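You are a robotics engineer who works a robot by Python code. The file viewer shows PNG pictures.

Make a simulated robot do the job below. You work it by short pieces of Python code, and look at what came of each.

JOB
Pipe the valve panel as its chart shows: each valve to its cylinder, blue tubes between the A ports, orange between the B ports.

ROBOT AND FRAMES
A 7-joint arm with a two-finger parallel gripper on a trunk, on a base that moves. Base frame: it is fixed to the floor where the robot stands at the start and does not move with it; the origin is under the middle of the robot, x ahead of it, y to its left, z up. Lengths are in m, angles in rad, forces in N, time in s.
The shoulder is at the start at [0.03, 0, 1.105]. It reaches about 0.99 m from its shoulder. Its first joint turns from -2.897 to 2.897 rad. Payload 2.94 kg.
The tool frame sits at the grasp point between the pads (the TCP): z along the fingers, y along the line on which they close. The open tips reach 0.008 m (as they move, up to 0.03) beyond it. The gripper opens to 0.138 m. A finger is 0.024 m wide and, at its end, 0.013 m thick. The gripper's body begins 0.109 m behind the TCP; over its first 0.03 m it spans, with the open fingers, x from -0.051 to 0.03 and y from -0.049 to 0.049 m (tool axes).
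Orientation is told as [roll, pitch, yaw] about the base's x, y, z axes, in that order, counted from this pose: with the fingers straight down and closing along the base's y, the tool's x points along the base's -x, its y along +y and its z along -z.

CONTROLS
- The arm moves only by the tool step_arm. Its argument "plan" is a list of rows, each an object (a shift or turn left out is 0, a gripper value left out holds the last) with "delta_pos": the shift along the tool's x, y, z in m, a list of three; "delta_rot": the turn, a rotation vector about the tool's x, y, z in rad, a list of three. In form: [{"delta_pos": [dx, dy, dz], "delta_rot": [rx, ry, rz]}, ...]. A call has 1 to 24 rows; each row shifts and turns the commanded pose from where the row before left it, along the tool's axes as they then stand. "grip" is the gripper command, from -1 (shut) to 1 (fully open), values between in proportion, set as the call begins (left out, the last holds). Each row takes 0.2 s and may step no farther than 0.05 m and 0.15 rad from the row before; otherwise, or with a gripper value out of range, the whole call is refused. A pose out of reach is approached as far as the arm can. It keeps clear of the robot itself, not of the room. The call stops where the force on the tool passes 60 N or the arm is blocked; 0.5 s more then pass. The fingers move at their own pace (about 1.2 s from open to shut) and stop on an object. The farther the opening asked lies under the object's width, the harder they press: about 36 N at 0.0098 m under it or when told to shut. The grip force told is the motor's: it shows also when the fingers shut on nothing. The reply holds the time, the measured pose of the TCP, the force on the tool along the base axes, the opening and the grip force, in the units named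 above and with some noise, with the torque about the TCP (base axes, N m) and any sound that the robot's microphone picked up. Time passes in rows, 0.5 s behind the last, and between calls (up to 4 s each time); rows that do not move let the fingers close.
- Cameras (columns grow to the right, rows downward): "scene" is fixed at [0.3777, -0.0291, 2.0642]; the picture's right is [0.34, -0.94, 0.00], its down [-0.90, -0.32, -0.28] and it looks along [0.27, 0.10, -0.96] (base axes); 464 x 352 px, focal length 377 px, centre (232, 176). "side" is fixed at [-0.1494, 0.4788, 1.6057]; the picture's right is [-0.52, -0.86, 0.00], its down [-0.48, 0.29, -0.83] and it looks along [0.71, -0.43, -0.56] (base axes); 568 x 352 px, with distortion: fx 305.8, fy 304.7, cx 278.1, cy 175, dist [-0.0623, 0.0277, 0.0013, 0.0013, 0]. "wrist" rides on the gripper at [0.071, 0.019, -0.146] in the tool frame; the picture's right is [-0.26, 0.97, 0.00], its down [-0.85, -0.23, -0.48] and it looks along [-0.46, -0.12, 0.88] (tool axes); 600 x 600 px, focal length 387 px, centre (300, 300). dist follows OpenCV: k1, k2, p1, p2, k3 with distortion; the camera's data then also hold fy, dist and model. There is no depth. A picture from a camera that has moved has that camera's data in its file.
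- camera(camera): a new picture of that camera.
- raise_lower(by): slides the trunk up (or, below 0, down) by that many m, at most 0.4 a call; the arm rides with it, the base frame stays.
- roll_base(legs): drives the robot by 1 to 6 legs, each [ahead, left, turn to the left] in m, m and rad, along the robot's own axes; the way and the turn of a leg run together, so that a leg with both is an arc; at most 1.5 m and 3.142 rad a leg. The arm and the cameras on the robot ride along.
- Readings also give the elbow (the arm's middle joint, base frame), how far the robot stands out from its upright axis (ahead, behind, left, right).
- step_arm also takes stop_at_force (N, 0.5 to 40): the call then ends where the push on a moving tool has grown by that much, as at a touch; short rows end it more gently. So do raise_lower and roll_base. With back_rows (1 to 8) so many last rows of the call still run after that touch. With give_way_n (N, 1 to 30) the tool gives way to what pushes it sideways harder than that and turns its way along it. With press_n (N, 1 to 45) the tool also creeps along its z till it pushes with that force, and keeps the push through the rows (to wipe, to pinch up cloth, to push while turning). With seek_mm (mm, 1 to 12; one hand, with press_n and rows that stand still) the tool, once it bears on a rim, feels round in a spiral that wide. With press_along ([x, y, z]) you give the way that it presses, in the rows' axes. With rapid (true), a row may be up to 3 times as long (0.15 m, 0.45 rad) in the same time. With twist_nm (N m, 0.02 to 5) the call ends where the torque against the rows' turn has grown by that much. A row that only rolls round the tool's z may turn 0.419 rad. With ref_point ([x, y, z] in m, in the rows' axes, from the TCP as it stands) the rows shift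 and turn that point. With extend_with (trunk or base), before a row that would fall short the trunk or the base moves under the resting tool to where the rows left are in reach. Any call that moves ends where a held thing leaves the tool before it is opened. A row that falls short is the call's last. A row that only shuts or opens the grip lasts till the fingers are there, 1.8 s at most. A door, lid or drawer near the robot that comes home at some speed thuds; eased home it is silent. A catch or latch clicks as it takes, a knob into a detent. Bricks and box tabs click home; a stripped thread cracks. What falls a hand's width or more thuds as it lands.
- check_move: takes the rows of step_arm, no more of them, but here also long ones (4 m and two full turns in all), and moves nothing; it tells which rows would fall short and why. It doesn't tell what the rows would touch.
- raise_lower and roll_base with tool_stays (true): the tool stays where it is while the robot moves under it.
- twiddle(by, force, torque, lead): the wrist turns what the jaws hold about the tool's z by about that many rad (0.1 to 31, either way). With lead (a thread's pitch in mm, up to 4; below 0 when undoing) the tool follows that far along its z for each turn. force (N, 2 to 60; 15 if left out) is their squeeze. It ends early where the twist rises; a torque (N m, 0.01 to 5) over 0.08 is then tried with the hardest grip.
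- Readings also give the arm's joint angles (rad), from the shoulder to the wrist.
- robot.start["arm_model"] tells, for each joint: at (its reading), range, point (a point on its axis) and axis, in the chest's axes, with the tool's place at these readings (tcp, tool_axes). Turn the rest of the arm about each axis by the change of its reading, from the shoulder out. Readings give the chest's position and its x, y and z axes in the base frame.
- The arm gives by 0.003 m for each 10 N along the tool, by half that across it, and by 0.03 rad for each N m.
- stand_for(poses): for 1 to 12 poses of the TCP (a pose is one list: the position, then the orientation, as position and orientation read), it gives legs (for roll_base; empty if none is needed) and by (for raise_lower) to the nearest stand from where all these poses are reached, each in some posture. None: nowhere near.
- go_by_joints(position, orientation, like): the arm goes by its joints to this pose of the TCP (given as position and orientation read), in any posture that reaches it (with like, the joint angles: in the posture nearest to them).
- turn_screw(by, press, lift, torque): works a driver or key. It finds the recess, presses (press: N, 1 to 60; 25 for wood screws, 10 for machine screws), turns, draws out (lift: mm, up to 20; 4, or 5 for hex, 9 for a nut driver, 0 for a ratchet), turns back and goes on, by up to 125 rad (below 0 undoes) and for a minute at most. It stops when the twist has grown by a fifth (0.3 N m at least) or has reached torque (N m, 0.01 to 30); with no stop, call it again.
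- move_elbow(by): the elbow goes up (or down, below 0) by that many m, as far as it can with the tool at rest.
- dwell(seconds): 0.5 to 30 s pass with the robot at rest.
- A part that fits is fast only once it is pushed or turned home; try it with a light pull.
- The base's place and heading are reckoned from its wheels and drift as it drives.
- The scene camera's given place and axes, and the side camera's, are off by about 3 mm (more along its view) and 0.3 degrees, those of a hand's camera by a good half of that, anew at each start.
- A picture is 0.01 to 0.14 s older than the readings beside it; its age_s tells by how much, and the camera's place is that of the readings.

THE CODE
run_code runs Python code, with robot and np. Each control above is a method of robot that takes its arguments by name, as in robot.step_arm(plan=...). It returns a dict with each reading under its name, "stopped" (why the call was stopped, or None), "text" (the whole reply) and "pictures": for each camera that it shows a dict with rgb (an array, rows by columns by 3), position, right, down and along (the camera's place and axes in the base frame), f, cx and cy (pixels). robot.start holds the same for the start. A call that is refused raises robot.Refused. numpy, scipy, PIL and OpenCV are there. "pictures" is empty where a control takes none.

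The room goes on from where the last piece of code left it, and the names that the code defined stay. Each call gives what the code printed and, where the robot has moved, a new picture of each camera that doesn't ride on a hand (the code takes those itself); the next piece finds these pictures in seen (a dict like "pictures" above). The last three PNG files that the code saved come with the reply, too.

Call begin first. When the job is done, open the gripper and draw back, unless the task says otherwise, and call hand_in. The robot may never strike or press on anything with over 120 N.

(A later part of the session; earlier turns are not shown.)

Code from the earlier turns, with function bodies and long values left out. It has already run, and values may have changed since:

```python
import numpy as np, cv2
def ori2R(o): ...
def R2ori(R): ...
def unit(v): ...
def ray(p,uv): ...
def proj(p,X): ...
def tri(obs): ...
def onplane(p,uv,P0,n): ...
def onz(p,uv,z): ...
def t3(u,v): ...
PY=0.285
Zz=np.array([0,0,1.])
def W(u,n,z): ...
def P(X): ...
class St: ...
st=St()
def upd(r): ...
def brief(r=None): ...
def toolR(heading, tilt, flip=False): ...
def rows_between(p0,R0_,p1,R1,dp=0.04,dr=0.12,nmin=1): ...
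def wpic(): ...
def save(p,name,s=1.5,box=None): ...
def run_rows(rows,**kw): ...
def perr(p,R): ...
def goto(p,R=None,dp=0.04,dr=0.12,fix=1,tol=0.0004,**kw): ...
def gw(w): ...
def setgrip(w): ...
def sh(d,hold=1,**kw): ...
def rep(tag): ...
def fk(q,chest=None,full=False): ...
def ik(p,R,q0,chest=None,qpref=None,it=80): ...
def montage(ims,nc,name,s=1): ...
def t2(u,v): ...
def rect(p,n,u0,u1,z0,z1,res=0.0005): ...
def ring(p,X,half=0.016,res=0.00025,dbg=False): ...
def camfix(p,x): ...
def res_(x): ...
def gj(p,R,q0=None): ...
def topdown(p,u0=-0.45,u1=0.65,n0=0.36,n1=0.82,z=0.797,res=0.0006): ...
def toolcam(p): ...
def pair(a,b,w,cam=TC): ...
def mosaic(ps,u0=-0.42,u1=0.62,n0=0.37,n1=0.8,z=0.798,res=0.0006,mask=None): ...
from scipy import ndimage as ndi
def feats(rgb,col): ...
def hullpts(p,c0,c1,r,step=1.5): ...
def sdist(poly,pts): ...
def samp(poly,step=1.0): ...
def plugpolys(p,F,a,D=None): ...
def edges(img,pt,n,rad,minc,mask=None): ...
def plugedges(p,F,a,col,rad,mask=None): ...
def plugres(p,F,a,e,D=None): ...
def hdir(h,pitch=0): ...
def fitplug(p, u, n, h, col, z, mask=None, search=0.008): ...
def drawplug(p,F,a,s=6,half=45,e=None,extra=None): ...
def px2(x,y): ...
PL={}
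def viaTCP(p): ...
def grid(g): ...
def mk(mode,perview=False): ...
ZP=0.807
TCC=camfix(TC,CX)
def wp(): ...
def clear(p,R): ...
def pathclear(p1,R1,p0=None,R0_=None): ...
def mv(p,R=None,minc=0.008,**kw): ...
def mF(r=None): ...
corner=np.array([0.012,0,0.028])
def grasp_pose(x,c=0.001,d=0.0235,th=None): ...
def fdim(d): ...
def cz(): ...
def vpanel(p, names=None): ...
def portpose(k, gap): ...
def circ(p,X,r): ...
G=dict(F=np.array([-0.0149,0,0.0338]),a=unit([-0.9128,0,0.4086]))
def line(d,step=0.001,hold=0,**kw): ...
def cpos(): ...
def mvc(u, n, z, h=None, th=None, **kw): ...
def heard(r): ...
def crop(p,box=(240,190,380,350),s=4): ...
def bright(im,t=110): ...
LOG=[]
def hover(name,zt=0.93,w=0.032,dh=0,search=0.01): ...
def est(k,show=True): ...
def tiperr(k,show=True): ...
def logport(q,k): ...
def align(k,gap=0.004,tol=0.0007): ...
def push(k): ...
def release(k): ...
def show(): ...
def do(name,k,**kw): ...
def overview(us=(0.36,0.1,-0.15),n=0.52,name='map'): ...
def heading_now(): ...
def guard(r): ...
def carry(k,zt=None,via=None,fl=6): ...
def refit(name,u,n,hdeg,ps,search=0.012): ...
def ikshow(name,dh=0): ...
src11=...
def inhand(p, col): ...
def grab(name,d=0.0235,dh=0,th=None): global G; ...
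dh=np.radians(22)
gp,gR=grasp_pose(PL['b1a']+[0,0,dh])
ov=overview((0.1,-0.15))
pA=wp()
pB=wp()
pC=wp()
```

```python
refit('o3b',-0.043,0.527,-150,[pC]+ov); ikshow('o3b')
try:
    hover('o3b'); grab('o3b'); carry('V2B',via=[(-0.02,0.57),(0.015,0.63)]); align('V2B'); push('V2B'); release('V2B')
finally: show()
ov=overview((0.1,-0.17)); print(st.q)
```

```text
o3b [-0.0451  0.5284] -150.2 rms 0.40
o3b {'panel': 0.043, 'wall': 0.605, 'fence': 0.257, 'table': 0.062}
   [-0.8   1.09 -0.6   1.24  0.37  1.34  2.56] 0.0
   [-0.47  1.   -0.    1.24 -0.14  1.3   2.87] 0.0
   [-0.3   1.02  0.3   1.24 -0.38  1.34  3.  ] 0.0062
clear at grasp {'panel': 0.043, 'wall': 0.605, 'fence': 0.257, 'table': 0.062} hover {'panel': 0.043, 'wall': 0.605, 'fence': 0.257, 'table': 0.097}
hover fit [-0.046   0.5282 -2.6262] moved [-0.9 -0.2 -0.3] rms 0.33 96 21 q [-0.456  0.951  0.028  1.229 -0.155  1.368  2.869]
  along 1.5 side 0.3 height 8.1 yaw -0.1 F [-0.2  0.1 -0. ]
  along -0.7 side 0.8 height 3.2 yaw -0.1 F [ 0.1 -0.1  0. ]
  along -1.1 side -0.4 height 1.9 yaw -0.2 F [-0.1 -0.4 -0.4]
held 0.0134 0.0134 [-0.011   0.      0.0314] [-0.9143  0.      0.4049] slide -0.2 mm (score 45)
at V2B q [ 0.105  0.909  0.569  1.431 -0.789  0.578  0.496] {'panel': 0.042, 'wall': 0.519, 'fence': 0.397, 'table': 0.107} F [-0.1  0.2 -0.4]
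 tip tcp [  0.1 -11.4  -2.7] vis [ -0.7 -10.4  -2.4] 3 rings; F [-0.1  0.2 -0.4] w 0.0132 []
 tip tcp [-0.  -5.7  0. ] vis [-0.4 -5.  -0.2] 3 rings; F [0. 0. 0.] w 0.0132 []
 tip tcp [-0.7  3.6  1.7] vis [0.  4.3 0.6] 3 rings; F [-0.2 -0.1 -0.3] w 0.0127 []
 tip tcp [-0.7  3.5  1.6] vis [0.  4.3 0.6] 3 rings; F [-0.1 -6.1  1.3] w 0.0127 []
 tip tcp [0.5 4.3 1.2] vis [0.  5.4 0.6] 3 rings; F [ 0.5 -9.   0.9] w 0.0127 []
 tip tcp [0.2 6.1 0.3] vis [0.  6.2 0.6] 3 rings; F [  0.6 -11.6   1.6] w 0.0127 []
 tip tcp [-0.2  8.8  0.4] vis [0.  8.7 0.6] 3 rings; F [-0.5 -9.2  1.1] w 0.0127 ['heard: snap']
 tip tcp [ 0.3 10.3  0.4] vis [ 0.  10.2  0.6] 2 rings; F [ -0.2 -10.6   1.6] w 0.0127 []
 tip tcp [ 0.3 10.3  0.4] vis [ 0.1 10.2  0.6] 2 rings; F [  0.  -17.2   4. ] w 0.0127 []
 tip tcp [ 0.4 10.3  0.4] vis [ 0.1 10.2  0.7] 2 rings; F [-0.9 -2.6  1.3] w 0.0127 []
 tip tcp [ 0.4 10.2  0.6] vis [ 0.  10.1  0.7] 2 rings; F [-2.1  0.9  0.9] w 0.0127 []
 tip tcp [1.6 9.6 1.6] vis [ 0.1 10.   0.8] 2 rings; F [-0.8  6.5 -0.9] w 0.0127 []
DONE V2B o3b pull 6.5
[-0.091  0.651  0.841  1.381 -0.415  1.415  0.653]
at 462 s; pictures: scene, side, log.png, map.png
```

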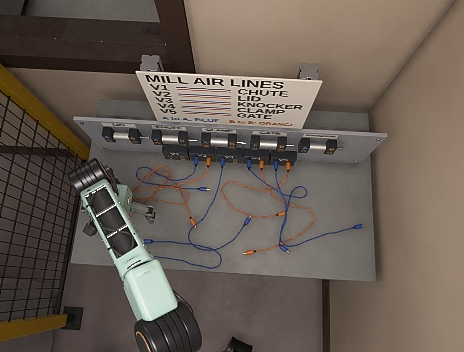

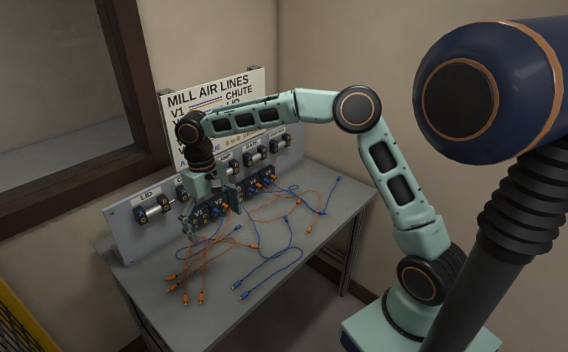

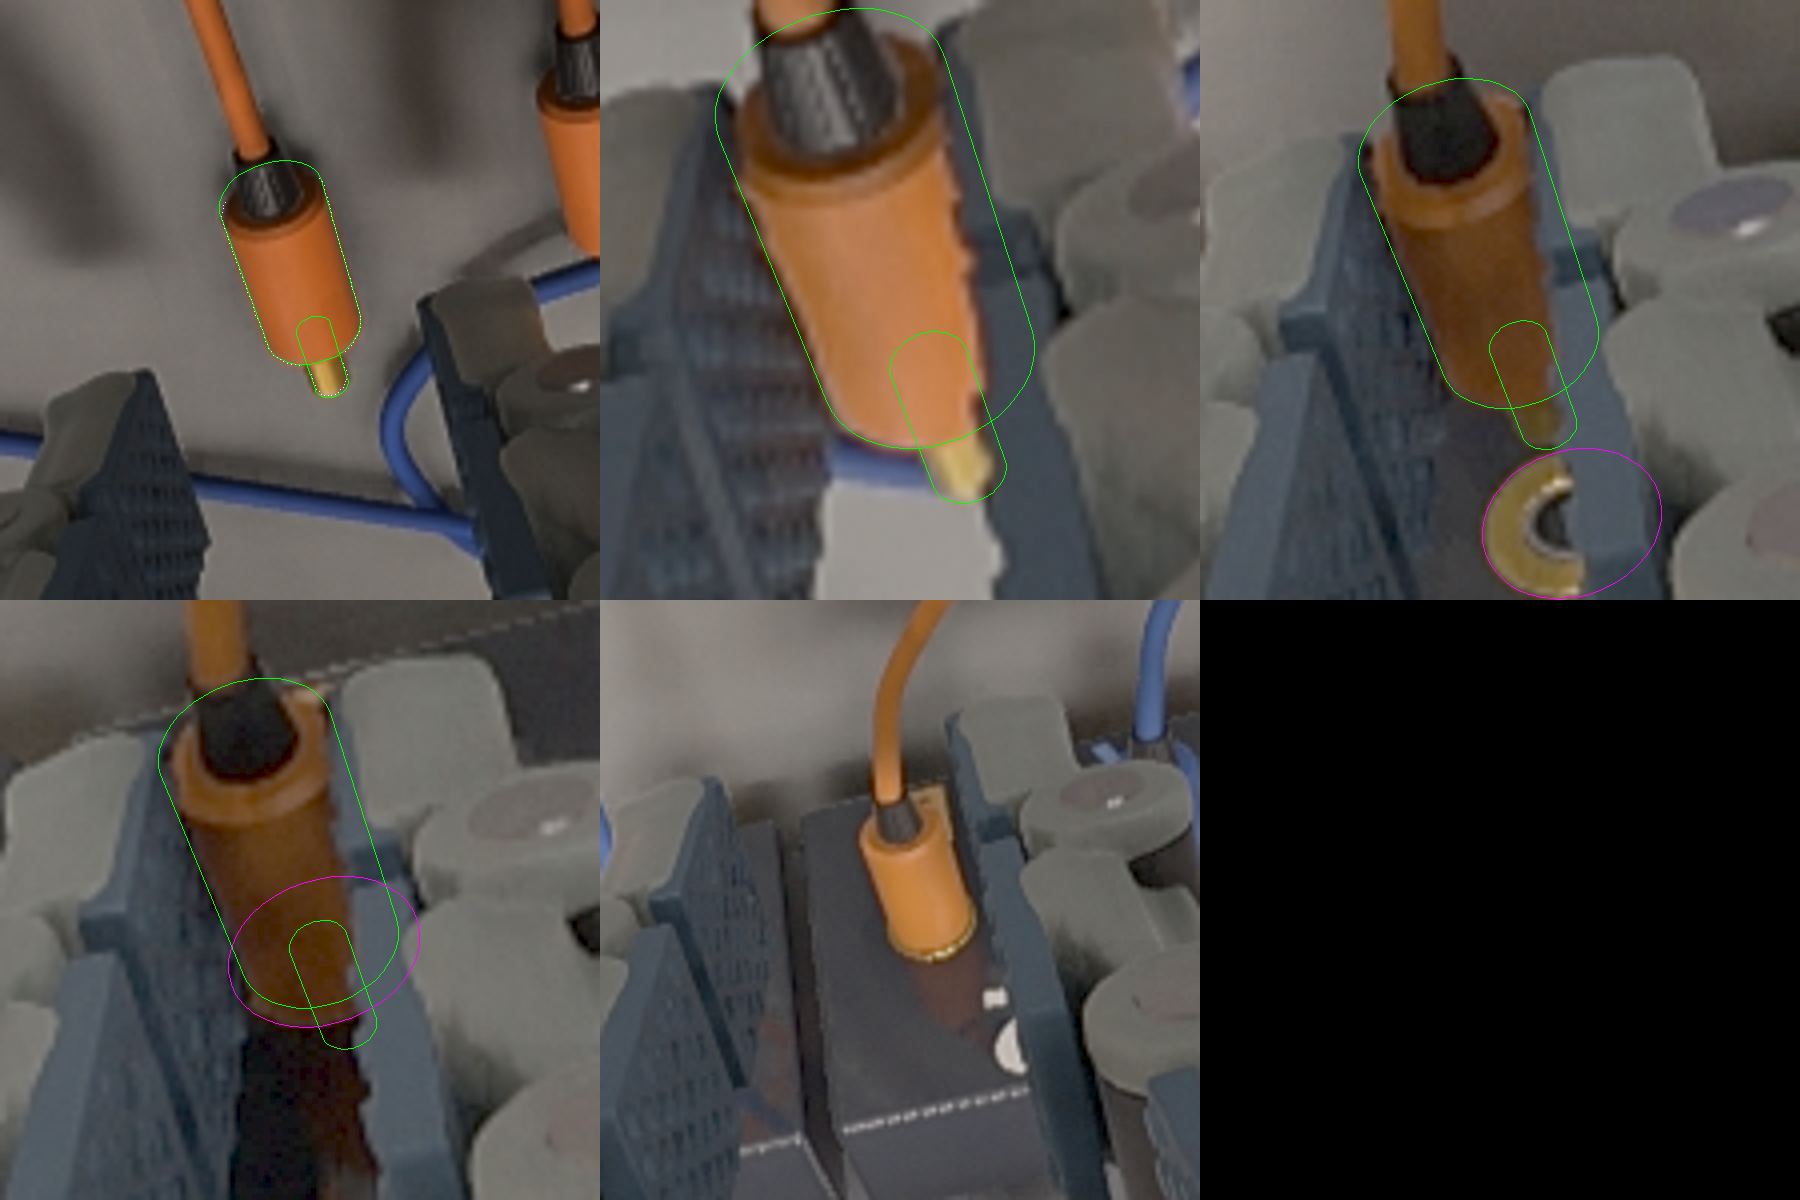

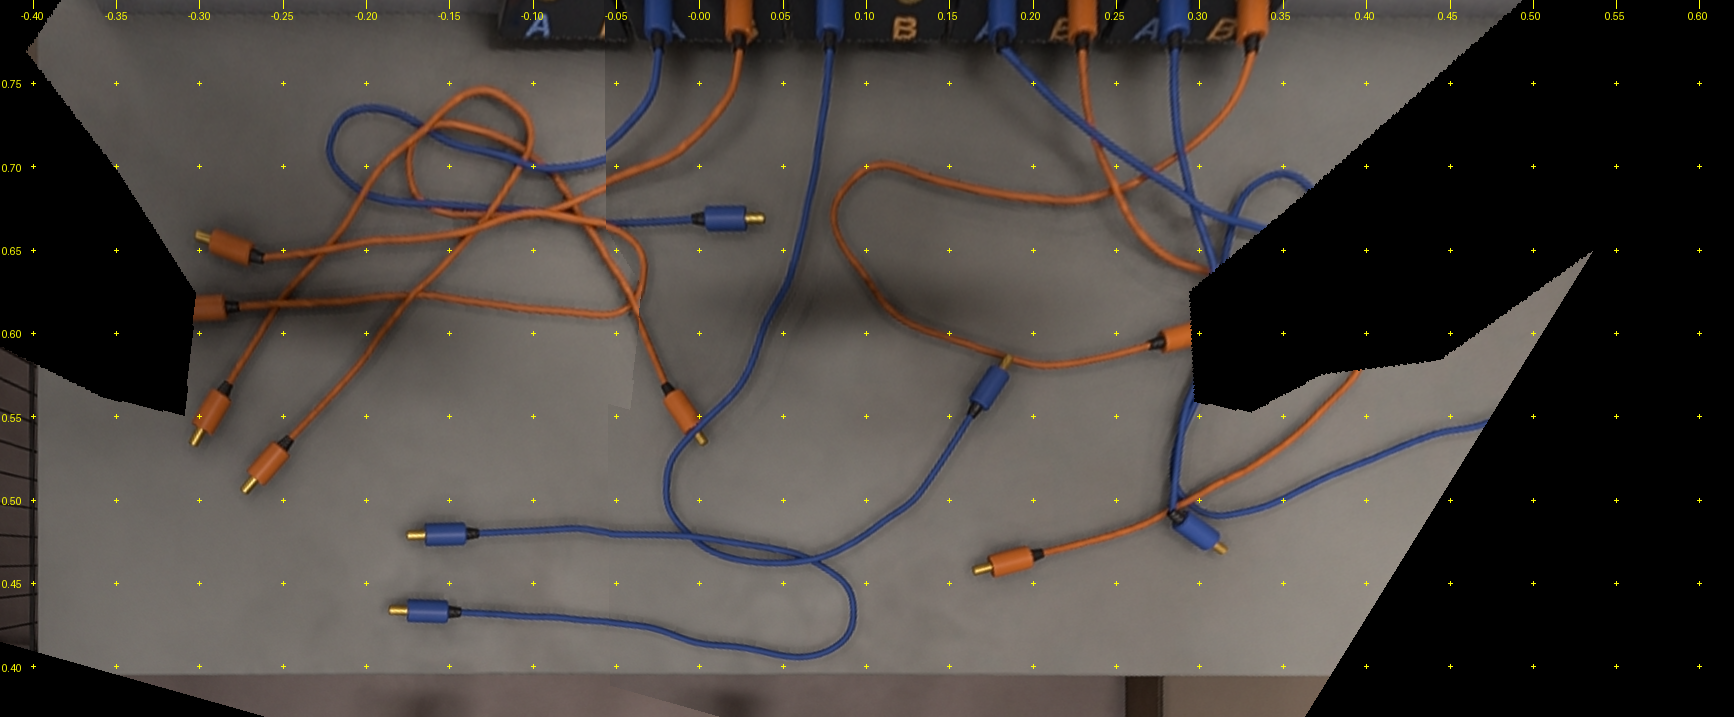

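```python
refit('o5a',-0.281,0.652,70,ov); ikshow('o5a')
gj(W(-0.12,0.55,1.03),toolR(PY+0.3,0.15)); brief()
try:
    hover('o5a'); grab('o5a'); carry('V3B',via=[(-0.15,0.61,0.92),(0.03,0.61,0.92),(0.2,0.63,0.88)]); align('V3B'); push('V3B'); release('V3B')
finally: show()
ov=overview((0.15,-0.17)); print(st.q)
```

```text
o5a [-0.2794  0.6499] 69.4 rms 0.30
o5a {'panel': 0.068, 'wall': 0.698, 'fence': 0.131, 'table': 0.062}
   [-0.92  1.06 -0.6   1.31  1.16  0.91 -1.61] 0.0
   [-0.58  0.96  0.    1.31  0.54  0.67 -1.32] 0.0
   [-0.23  1.05  0.6   1.31 -0.27  0.63 -0.8 ] 0.0
t 464.3 P [-0.1198  0.5496  1.0307] ori [0.003, -0.149, 0.584] F [-0.7  0.   0.4] w 0.1376 gf 0.0 q [-0.511, 0.387, 0.01, 1.644, 0.012, 0.962, -0.07] stop None []
clear at grasp {'panel': 0.068, 'wall': 0.698, 'fence': 0.131, 'table': 0.062} hover {'panel': 0.068, 'wall': 0.698, 'fence': 0.131, 'table': 0.097}
hover fit [-0.2806  0.6538  1.2173] moved [-1.2  3.9  0.3] rms 0.44 96 22 q [-0.36   0.934  0.361  1.321  0.08   0.67  -1.007]
  along -2.6 side 1.1 height 12.3 yaw 0.7 F [ 0.1  0.2 -0. ]
  along -1.1 side 1.3 height 3.5 yaw 0.7 F [ 0.2 -0.  -0. ]
  along -0.3 side 1.7 height 2.0 yaw 0.9 F [0.  0.6 0.7]
  along 0.9 side -0.5 height 2.8 yaw 0.5 F [ 0.1 -0.1  2.6]
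  along 0.9 side -0.5 height 2.8 yaw 0.5 F [1.2 0.1 2.6]
  along -1.1 side -0.1 height 1.2 yaw 0.4 F [ 1.7 -0.3  3.1]
held 0.0134 0.0134 [-0.0107  0.      0.0322] [-0.9111  0.      0.4122] slide 0.4 mm (score 42)
at V3B q [-0.141  0.852 -0.079  1.377  0.281  0.513 -0.398] {'panel': 0.042, 'wall': 0.428, 'fence': 0.488, 'table': 0.11} F [ 0.4 -0.7  0.5]
 tip tcp [ -0.3 -10.2  -0.6] vis [  0.1 -10.   -0.8] 0 rings; F [ 0.4 -0.7  0.5] w 0.0131 []
 tip tcp [ 1.8 -2.5  0.8] vis [ 1.7 -2.8  1.2] 0 rings; F [ 0.  -0.2  0.3] w 0.0131 []
 tip tcp [ 0.2 -5.   0.5] vis [ 0.3 -4.3  0.6] 0 rings; F [ 0.6 -0.7  0.2] w 0.0131 []
 tip tcp [ 0.2  5.  -0.2] vis [0.  5.  0.1] 0 rings; F [ 2.9 -0.5 -0.3] w 0.0131 []
 tip tcp [ 0.1  5.  -0.2] vis [-0.4  5.3  0.4] 0 rings; F [ 1.6 -5.5  1.6] w 0.0131 []
 tip tcp [ 0.   5.2 -0.3] vis [-0.4  5.4  0.4] 0 rings; F [ 1.5 -6.6  1.9] w 0.0131 []
 tip tcp [-0.4  5.8  1.6] vis [-0.4  5.8  1. ] 0 rings; F [ 1.6 -9.9  3.4] w 0.0131 []
 tip tcp [1.  7.1 0.3] vis [ 0.3  7.1 -0.1] 0 rings; F [  1.7 -11.9   2.5] w 0.0131 []
 tip tcp [ 0.3 10.   0.5] vis [ 0.3 10.6  0.7] 0 rings; F [ 0.7 -9.3  1.8] w 0.0131 ['heard: snap']
 tip tcp [ 0.5 10.2  0.4] vis [-0.7 10.7  0.2] 0 rings; F [  1.6 -12.3   2.4] w 0.0131 []
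 tip tcp [ 0.5 10.3  0.4] vis [ 0.6 10.1 -0.3] 0 rings; F [  1.6 -14.7   2.8] w 0.0131 []
 tip tcp [ 0.3 10.3  0.4] vis [ 0.4 10.4  0.6] 0 rings; F [ 2.9 -5.2  1.5] w 0.0131 []
 tip tcp [ 0.4 10.2  0.5] vis [ 0.5 11.2  0.4] 0 rings; F [ 2.4 -0.9  1. ] w 0.0131 []
 tip tcp [ 0.4 10.3  0.5] vis [ 0.3 10.6  0.8] 0 rings; F [2.7 0.9 0.7] w 0.0131 []
 tip tcp [ 0.4 10.2  0.5] vis [ 0.3 10.5  0.8] 0 rings; F [ 2.5  3.9 -1.4] w 0.0131 []
DONE V3B o5a pull 3.9
[-0.653  0.527 -0.051  1.363  0.065  1.365  0.305]
at 542 s; pictures: scene, side, log.png, map.png
```

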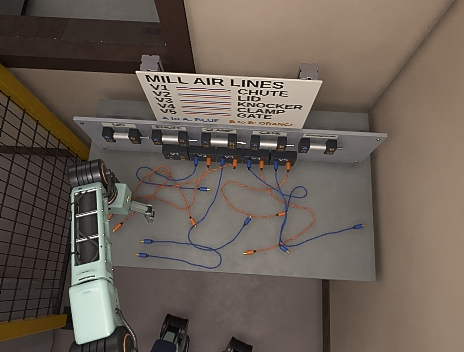

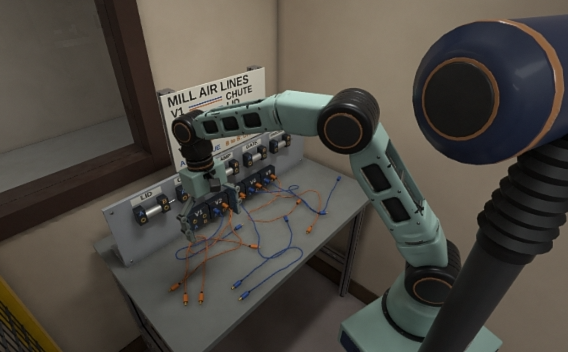

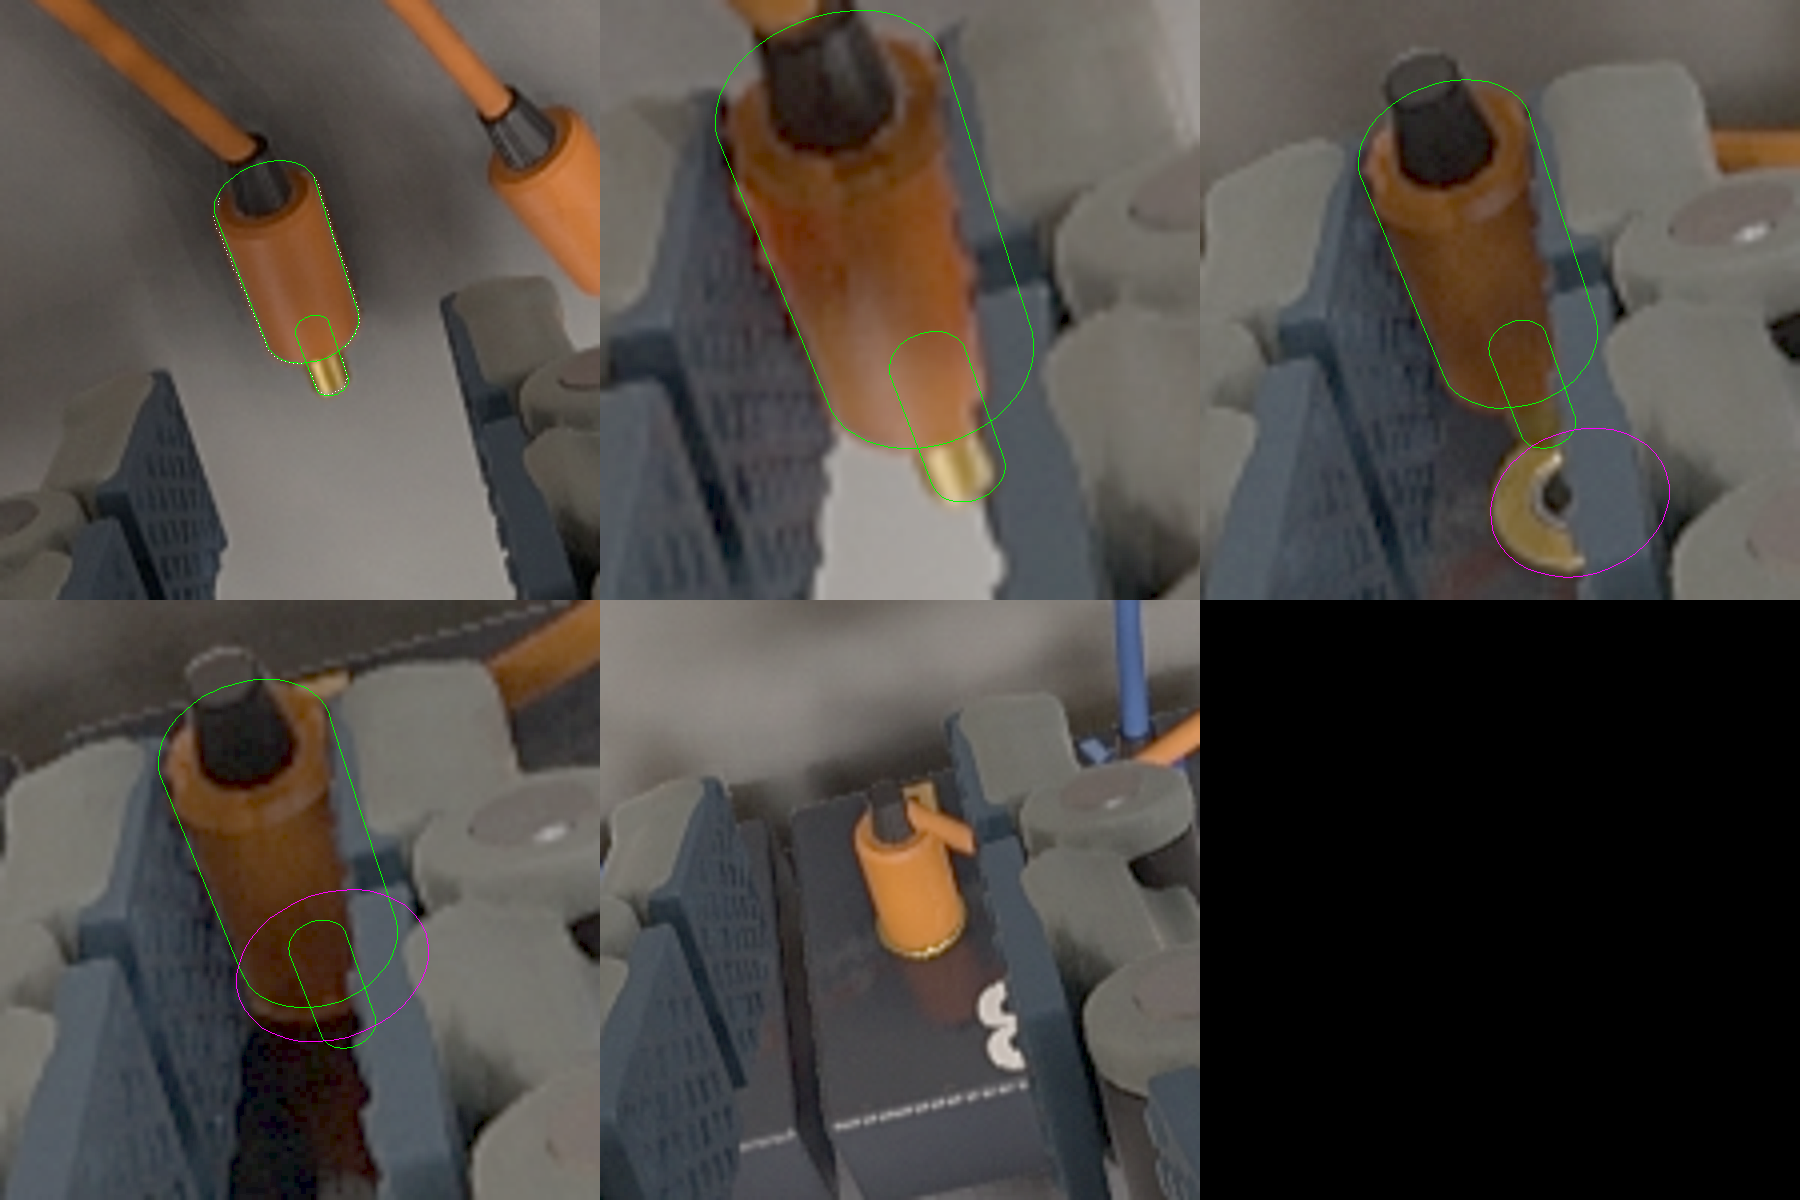

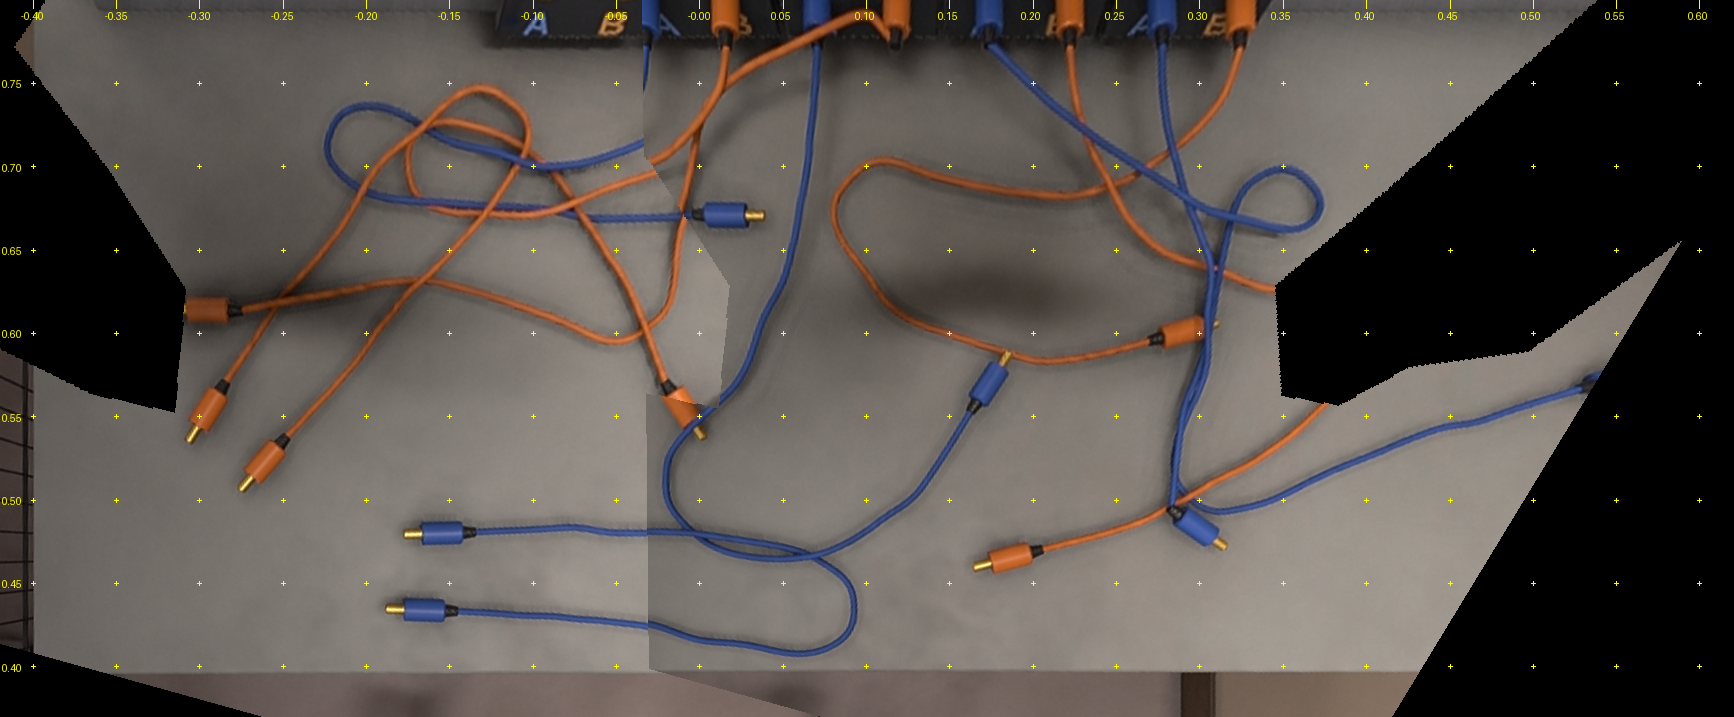

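```python
mv(W(0.09,0.69,0.94),toolR(PY,0.25)); upd(robot.dwell(seconds=0.5)); pA=wp()
mv(W(0.12,0.66,0.9),toolR(PY+0.3,0.7)); upd(robot.dwell(seconds=0.5)); pB=wp(); print(st.q)
save(bright(crop(pA,(150,150,460,400),5)),'w',1); save(bright(crop(pB,(150,130,460,380),5)),'w2',1)
```

```text
[ 0.513  0.775  0.62   1.803  0.267  0.12  -1.004]
at 547 s; pictures: scene, side, w.png, w2.png
```

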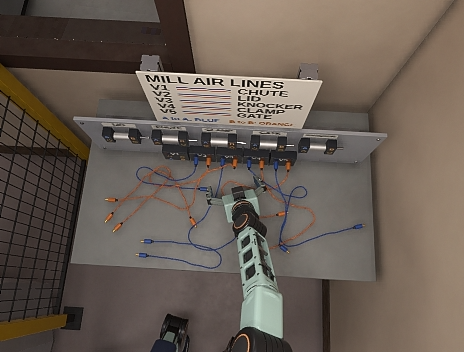

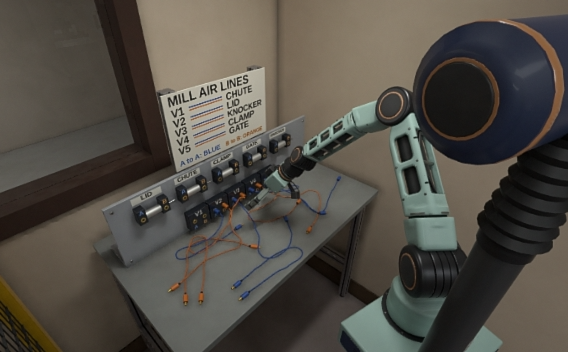

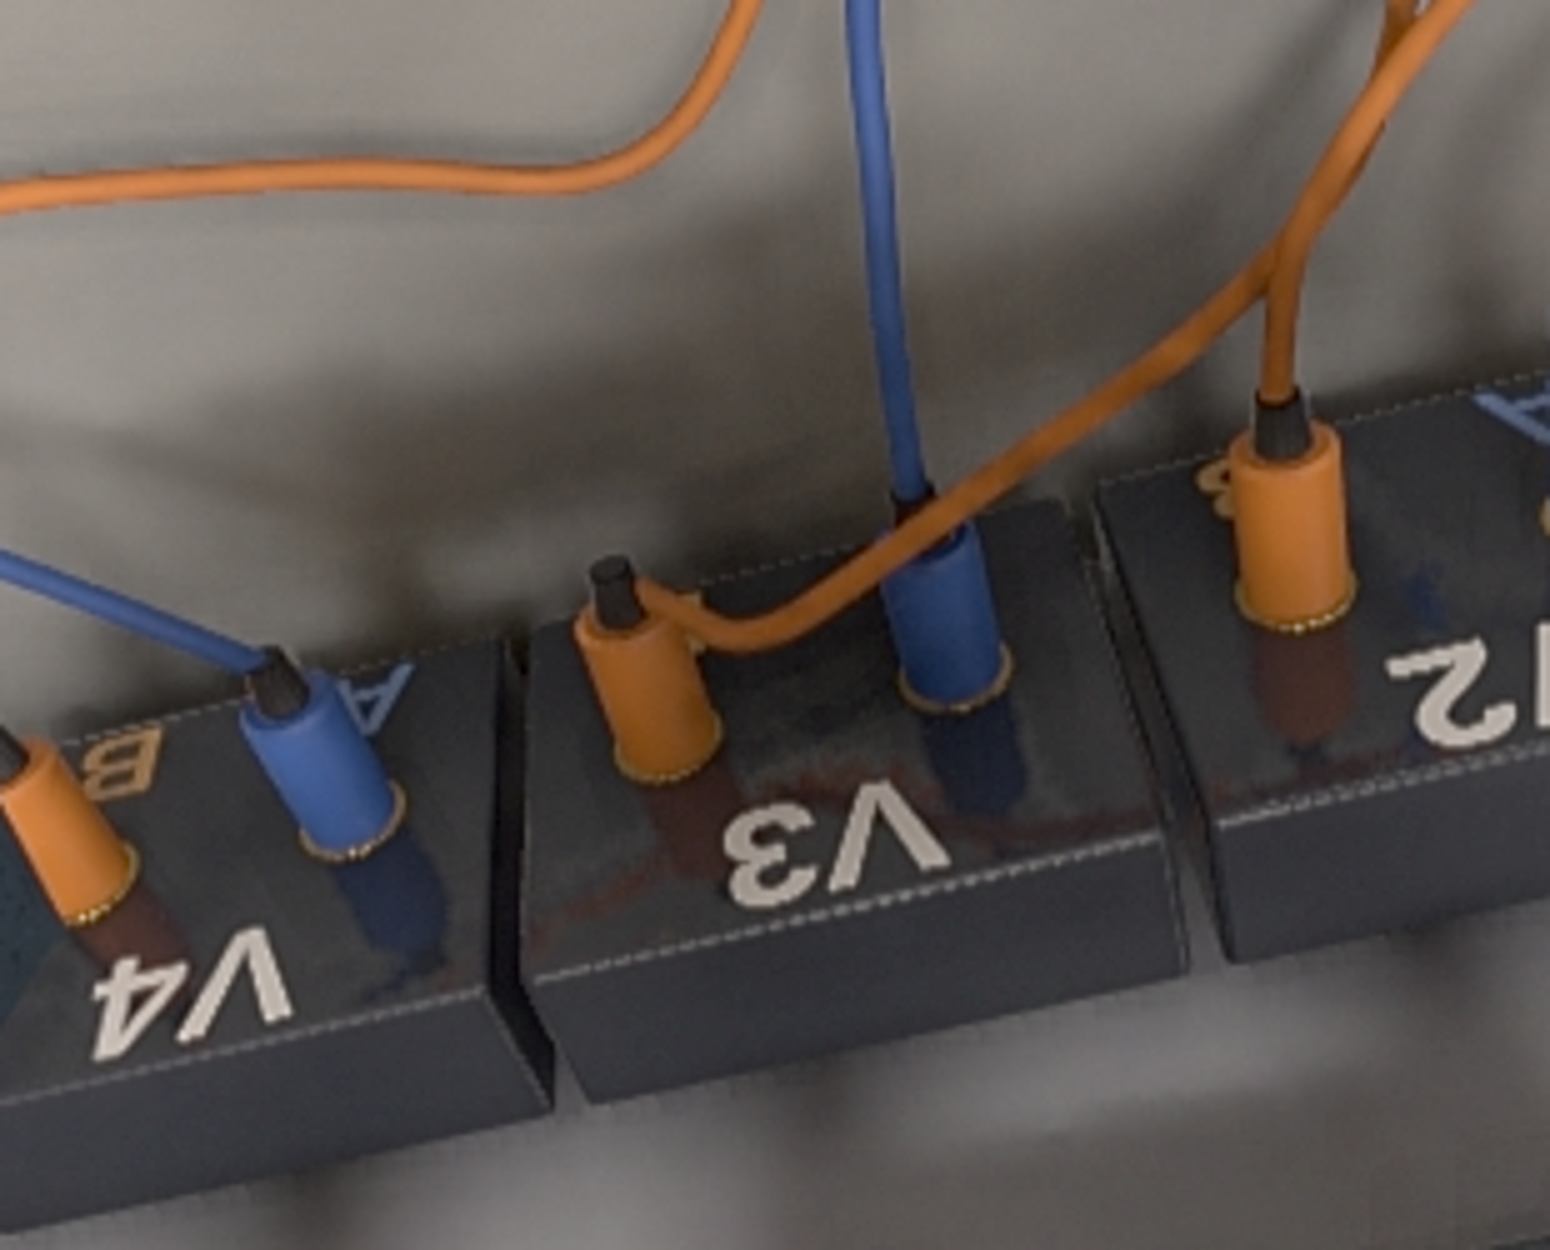

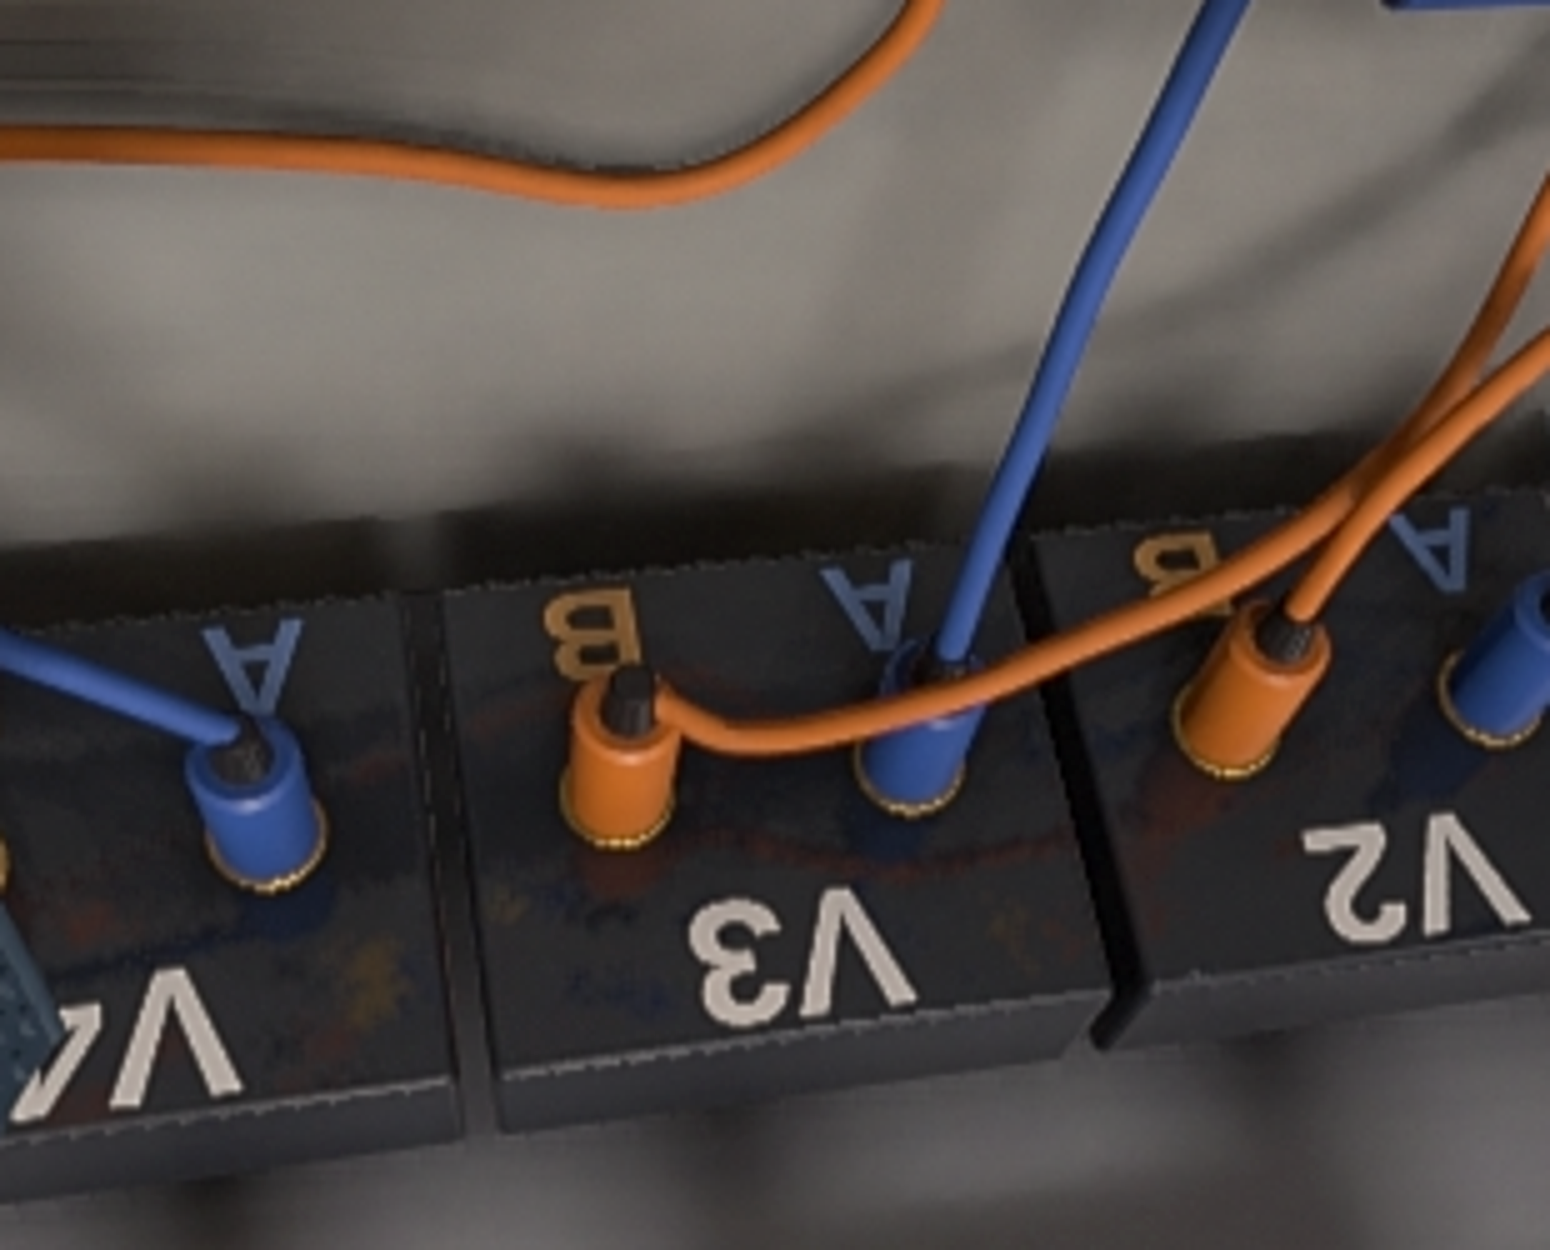

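```python
mv(W(0.05,0.6,1.0),toolR(PY+0.3,0.3))
refit('o4a',-0.26,0.523,140,ov); ikshow('o4a')
gj(W(-0.12,0.55,1.0),toolR(PY+0.8,0.3)); brief()
try:
    hover('o4a'); grab('o4a'); carry('V1B',via=[(-0.2,0.58,0.95),(-0.09,0.64,0.93)]); align('V1B'); push('V1B'); release('V1B')
finally: show()
ov=overview((0.05,-0.17)); print(st.q)
```

```text
o4a [-0.2606  0.5231] 139.0 rms 0.31
o4a {'panel': 0.092, 'wall': 0.697, 'fence': 0.127, 'table': 0.062}
   [-0.93  1.09 -0.6   1.24  0.9   1.34 -2.58] 0.0
   [-0.6   1.    0.    1.24  0.39  1.16 -2.32] 0.0
   [-0.27  1.09  0.6   1.24 -0.18  1.13 -1.98] 0.0
t 549.8 P [-0.1193  0.5496  0.9992] ori [-0.004, -0.298, 1.087] F [-0.3 -0.5 -0.2] w 0.138 gf 0.0 q [-0.41, 0.367, 0.035, 1.801, 0.239, 0.745, -0.805] stop None []
clear at grasp {'panel': 0.092, 'wall': 0.697, 'fence': 0.127, 'table': 0.062} hover {'panel': 0.092, 'wall': 0.697, 'fence': 0.127, 'table': 0.097}
hover fit [-0.261   0.5249  2.4274] moved [-0.4  1.8  0.1] rms 0.42 96 23 q [-0.372  0.977  0.393  1.253  0.045  1.157 -2.098]
  along -0.2 side 3.5 height 10.3 yaw 0.1 F [ 0.5  0.  -0.2]
  along 0.1 side 0.3 height 2.8 yaw 0.1 F [-0.1  0.1  0. ]
  along -0.1 side 0.4 height 1.0 yaw -0.0 F [-0.2  0.5 -0.2]
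held 0.0132 0.0132 [-0.0118  0.      0.032 ] [-0.9133  0.      0.4074] slide -0.8 mm (score 54)
at V1B q [-0.618  0.86  -0.342  1.407  0.41   0.515 -0.166] {'panel': 0.04, 'wall': 0.609, 'fence': 0.307, 'table': 0.112} F [-0.  -0.   0.3]
 tip tcp [-1.5 -9.3  1.1] vis [-0.8 -8.5  1.7] 1 rings; F [-0.  -0.   0.3] w 0.0128 []
 tip tcp [ 2.  -5.3 -0.5] vis [ 0.9 -4.4 -1.5] 1 rings; F [-0.1  0.1 -0. ] w 0.0128 []
 tip tcp [ 0.8 -4.9 -1. ] vis [ 0.7 -4.2 -0.3] 1 rings; F [-0.1  0.4 -0.2] w 0.0128 []
 tip tcp [ 0.8 -4.9 -0.9] vis [ 0.7 -4.2 -0.2] 1 rings; F [-0.  -0.1  0.2] w 0.0128 []
 tip tcp [ 0.8 -4.9 -1. ] vis [ 0.8 -4.2 -0.2] 1 rings; F [-0.3 -0.  -0.1] w 0.0128 []
 tip tcp [ 1.3 -5.7 -0.1] vis [ 0.5 -3.8 -0.5] 1 rings; F [-0.1 -0.   0.2] w 0.0128 []
 tip tcp [-0.3 -6.8  1.3] vis [-0.4 -4.3 -0.1] 1 rings; F [ 0.1 -0.  -0.3] w 0.0128 []
 tip tcp [0.5 4.1 0.6] vis [-0.   6.1  0.3] 1 rings; F [ 0.3 -0.3 -0.3] w 0.0128 []
 tip tcp [0.6 4.3 0.6] vis [0.1 5.6 0.9] 1 rings; F [ 1.5 -6.6  0.8] w 0.0128 []
 tip tcp [0.7 5.7 1. ] vis [-0.1  6.8  0.3] 1 rings; F [ 0.9 -8.7  2.4] w 0.0128 []
 tip tcp [1.6 6.  0.3] vis [0.  6.8 0.7] 1 rings; F [  1.2 -10.5   3.6] w 0.0128 []
 tip tcp [-0.3  8.7  1. ] vis [0.1 9.6 1.1] 1 rings; F [ 1.2 -9.5  2.9] w 0.0128 ['heard: snap']
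 tip tcp [ 0.9 10.9  1.3] vis [-0.1 11.8  0.2] 1 rings; F [  1.3 -10.9   2.9] w 0.0128 []
 tip tcp [ 0.8 11.   1.2] vis [-0.1 11.7  0.2] 1 rings; F [  0.5 -15.3   3.3] w 0.0128 []
 tip tcp [ 0.7 10.9  1.3] vis [ 0.1 10.5  1.5] 1 rings; F [ 0.1 -2.2  0.1] w 0.0128 []
 tip tcp [ 0.8 10.9  1.4] vis [ 0.  10.7  1.2] 1 rings; F [1.4 1.7 1.2] w 0.0128 []
 tip tcp [ 0.8 10.9  1.4] vis [ 0.1 10.1  1.7] 1 rings; F [0.4 3.9 0.5] w 0.0128 []
DONE V1B o4a pull 3.9
[-0.88   0.569 -0.41   1.349  0.248  1.393  0.169]
at 613 s; pictures: scene, side, log.png, map.png
```

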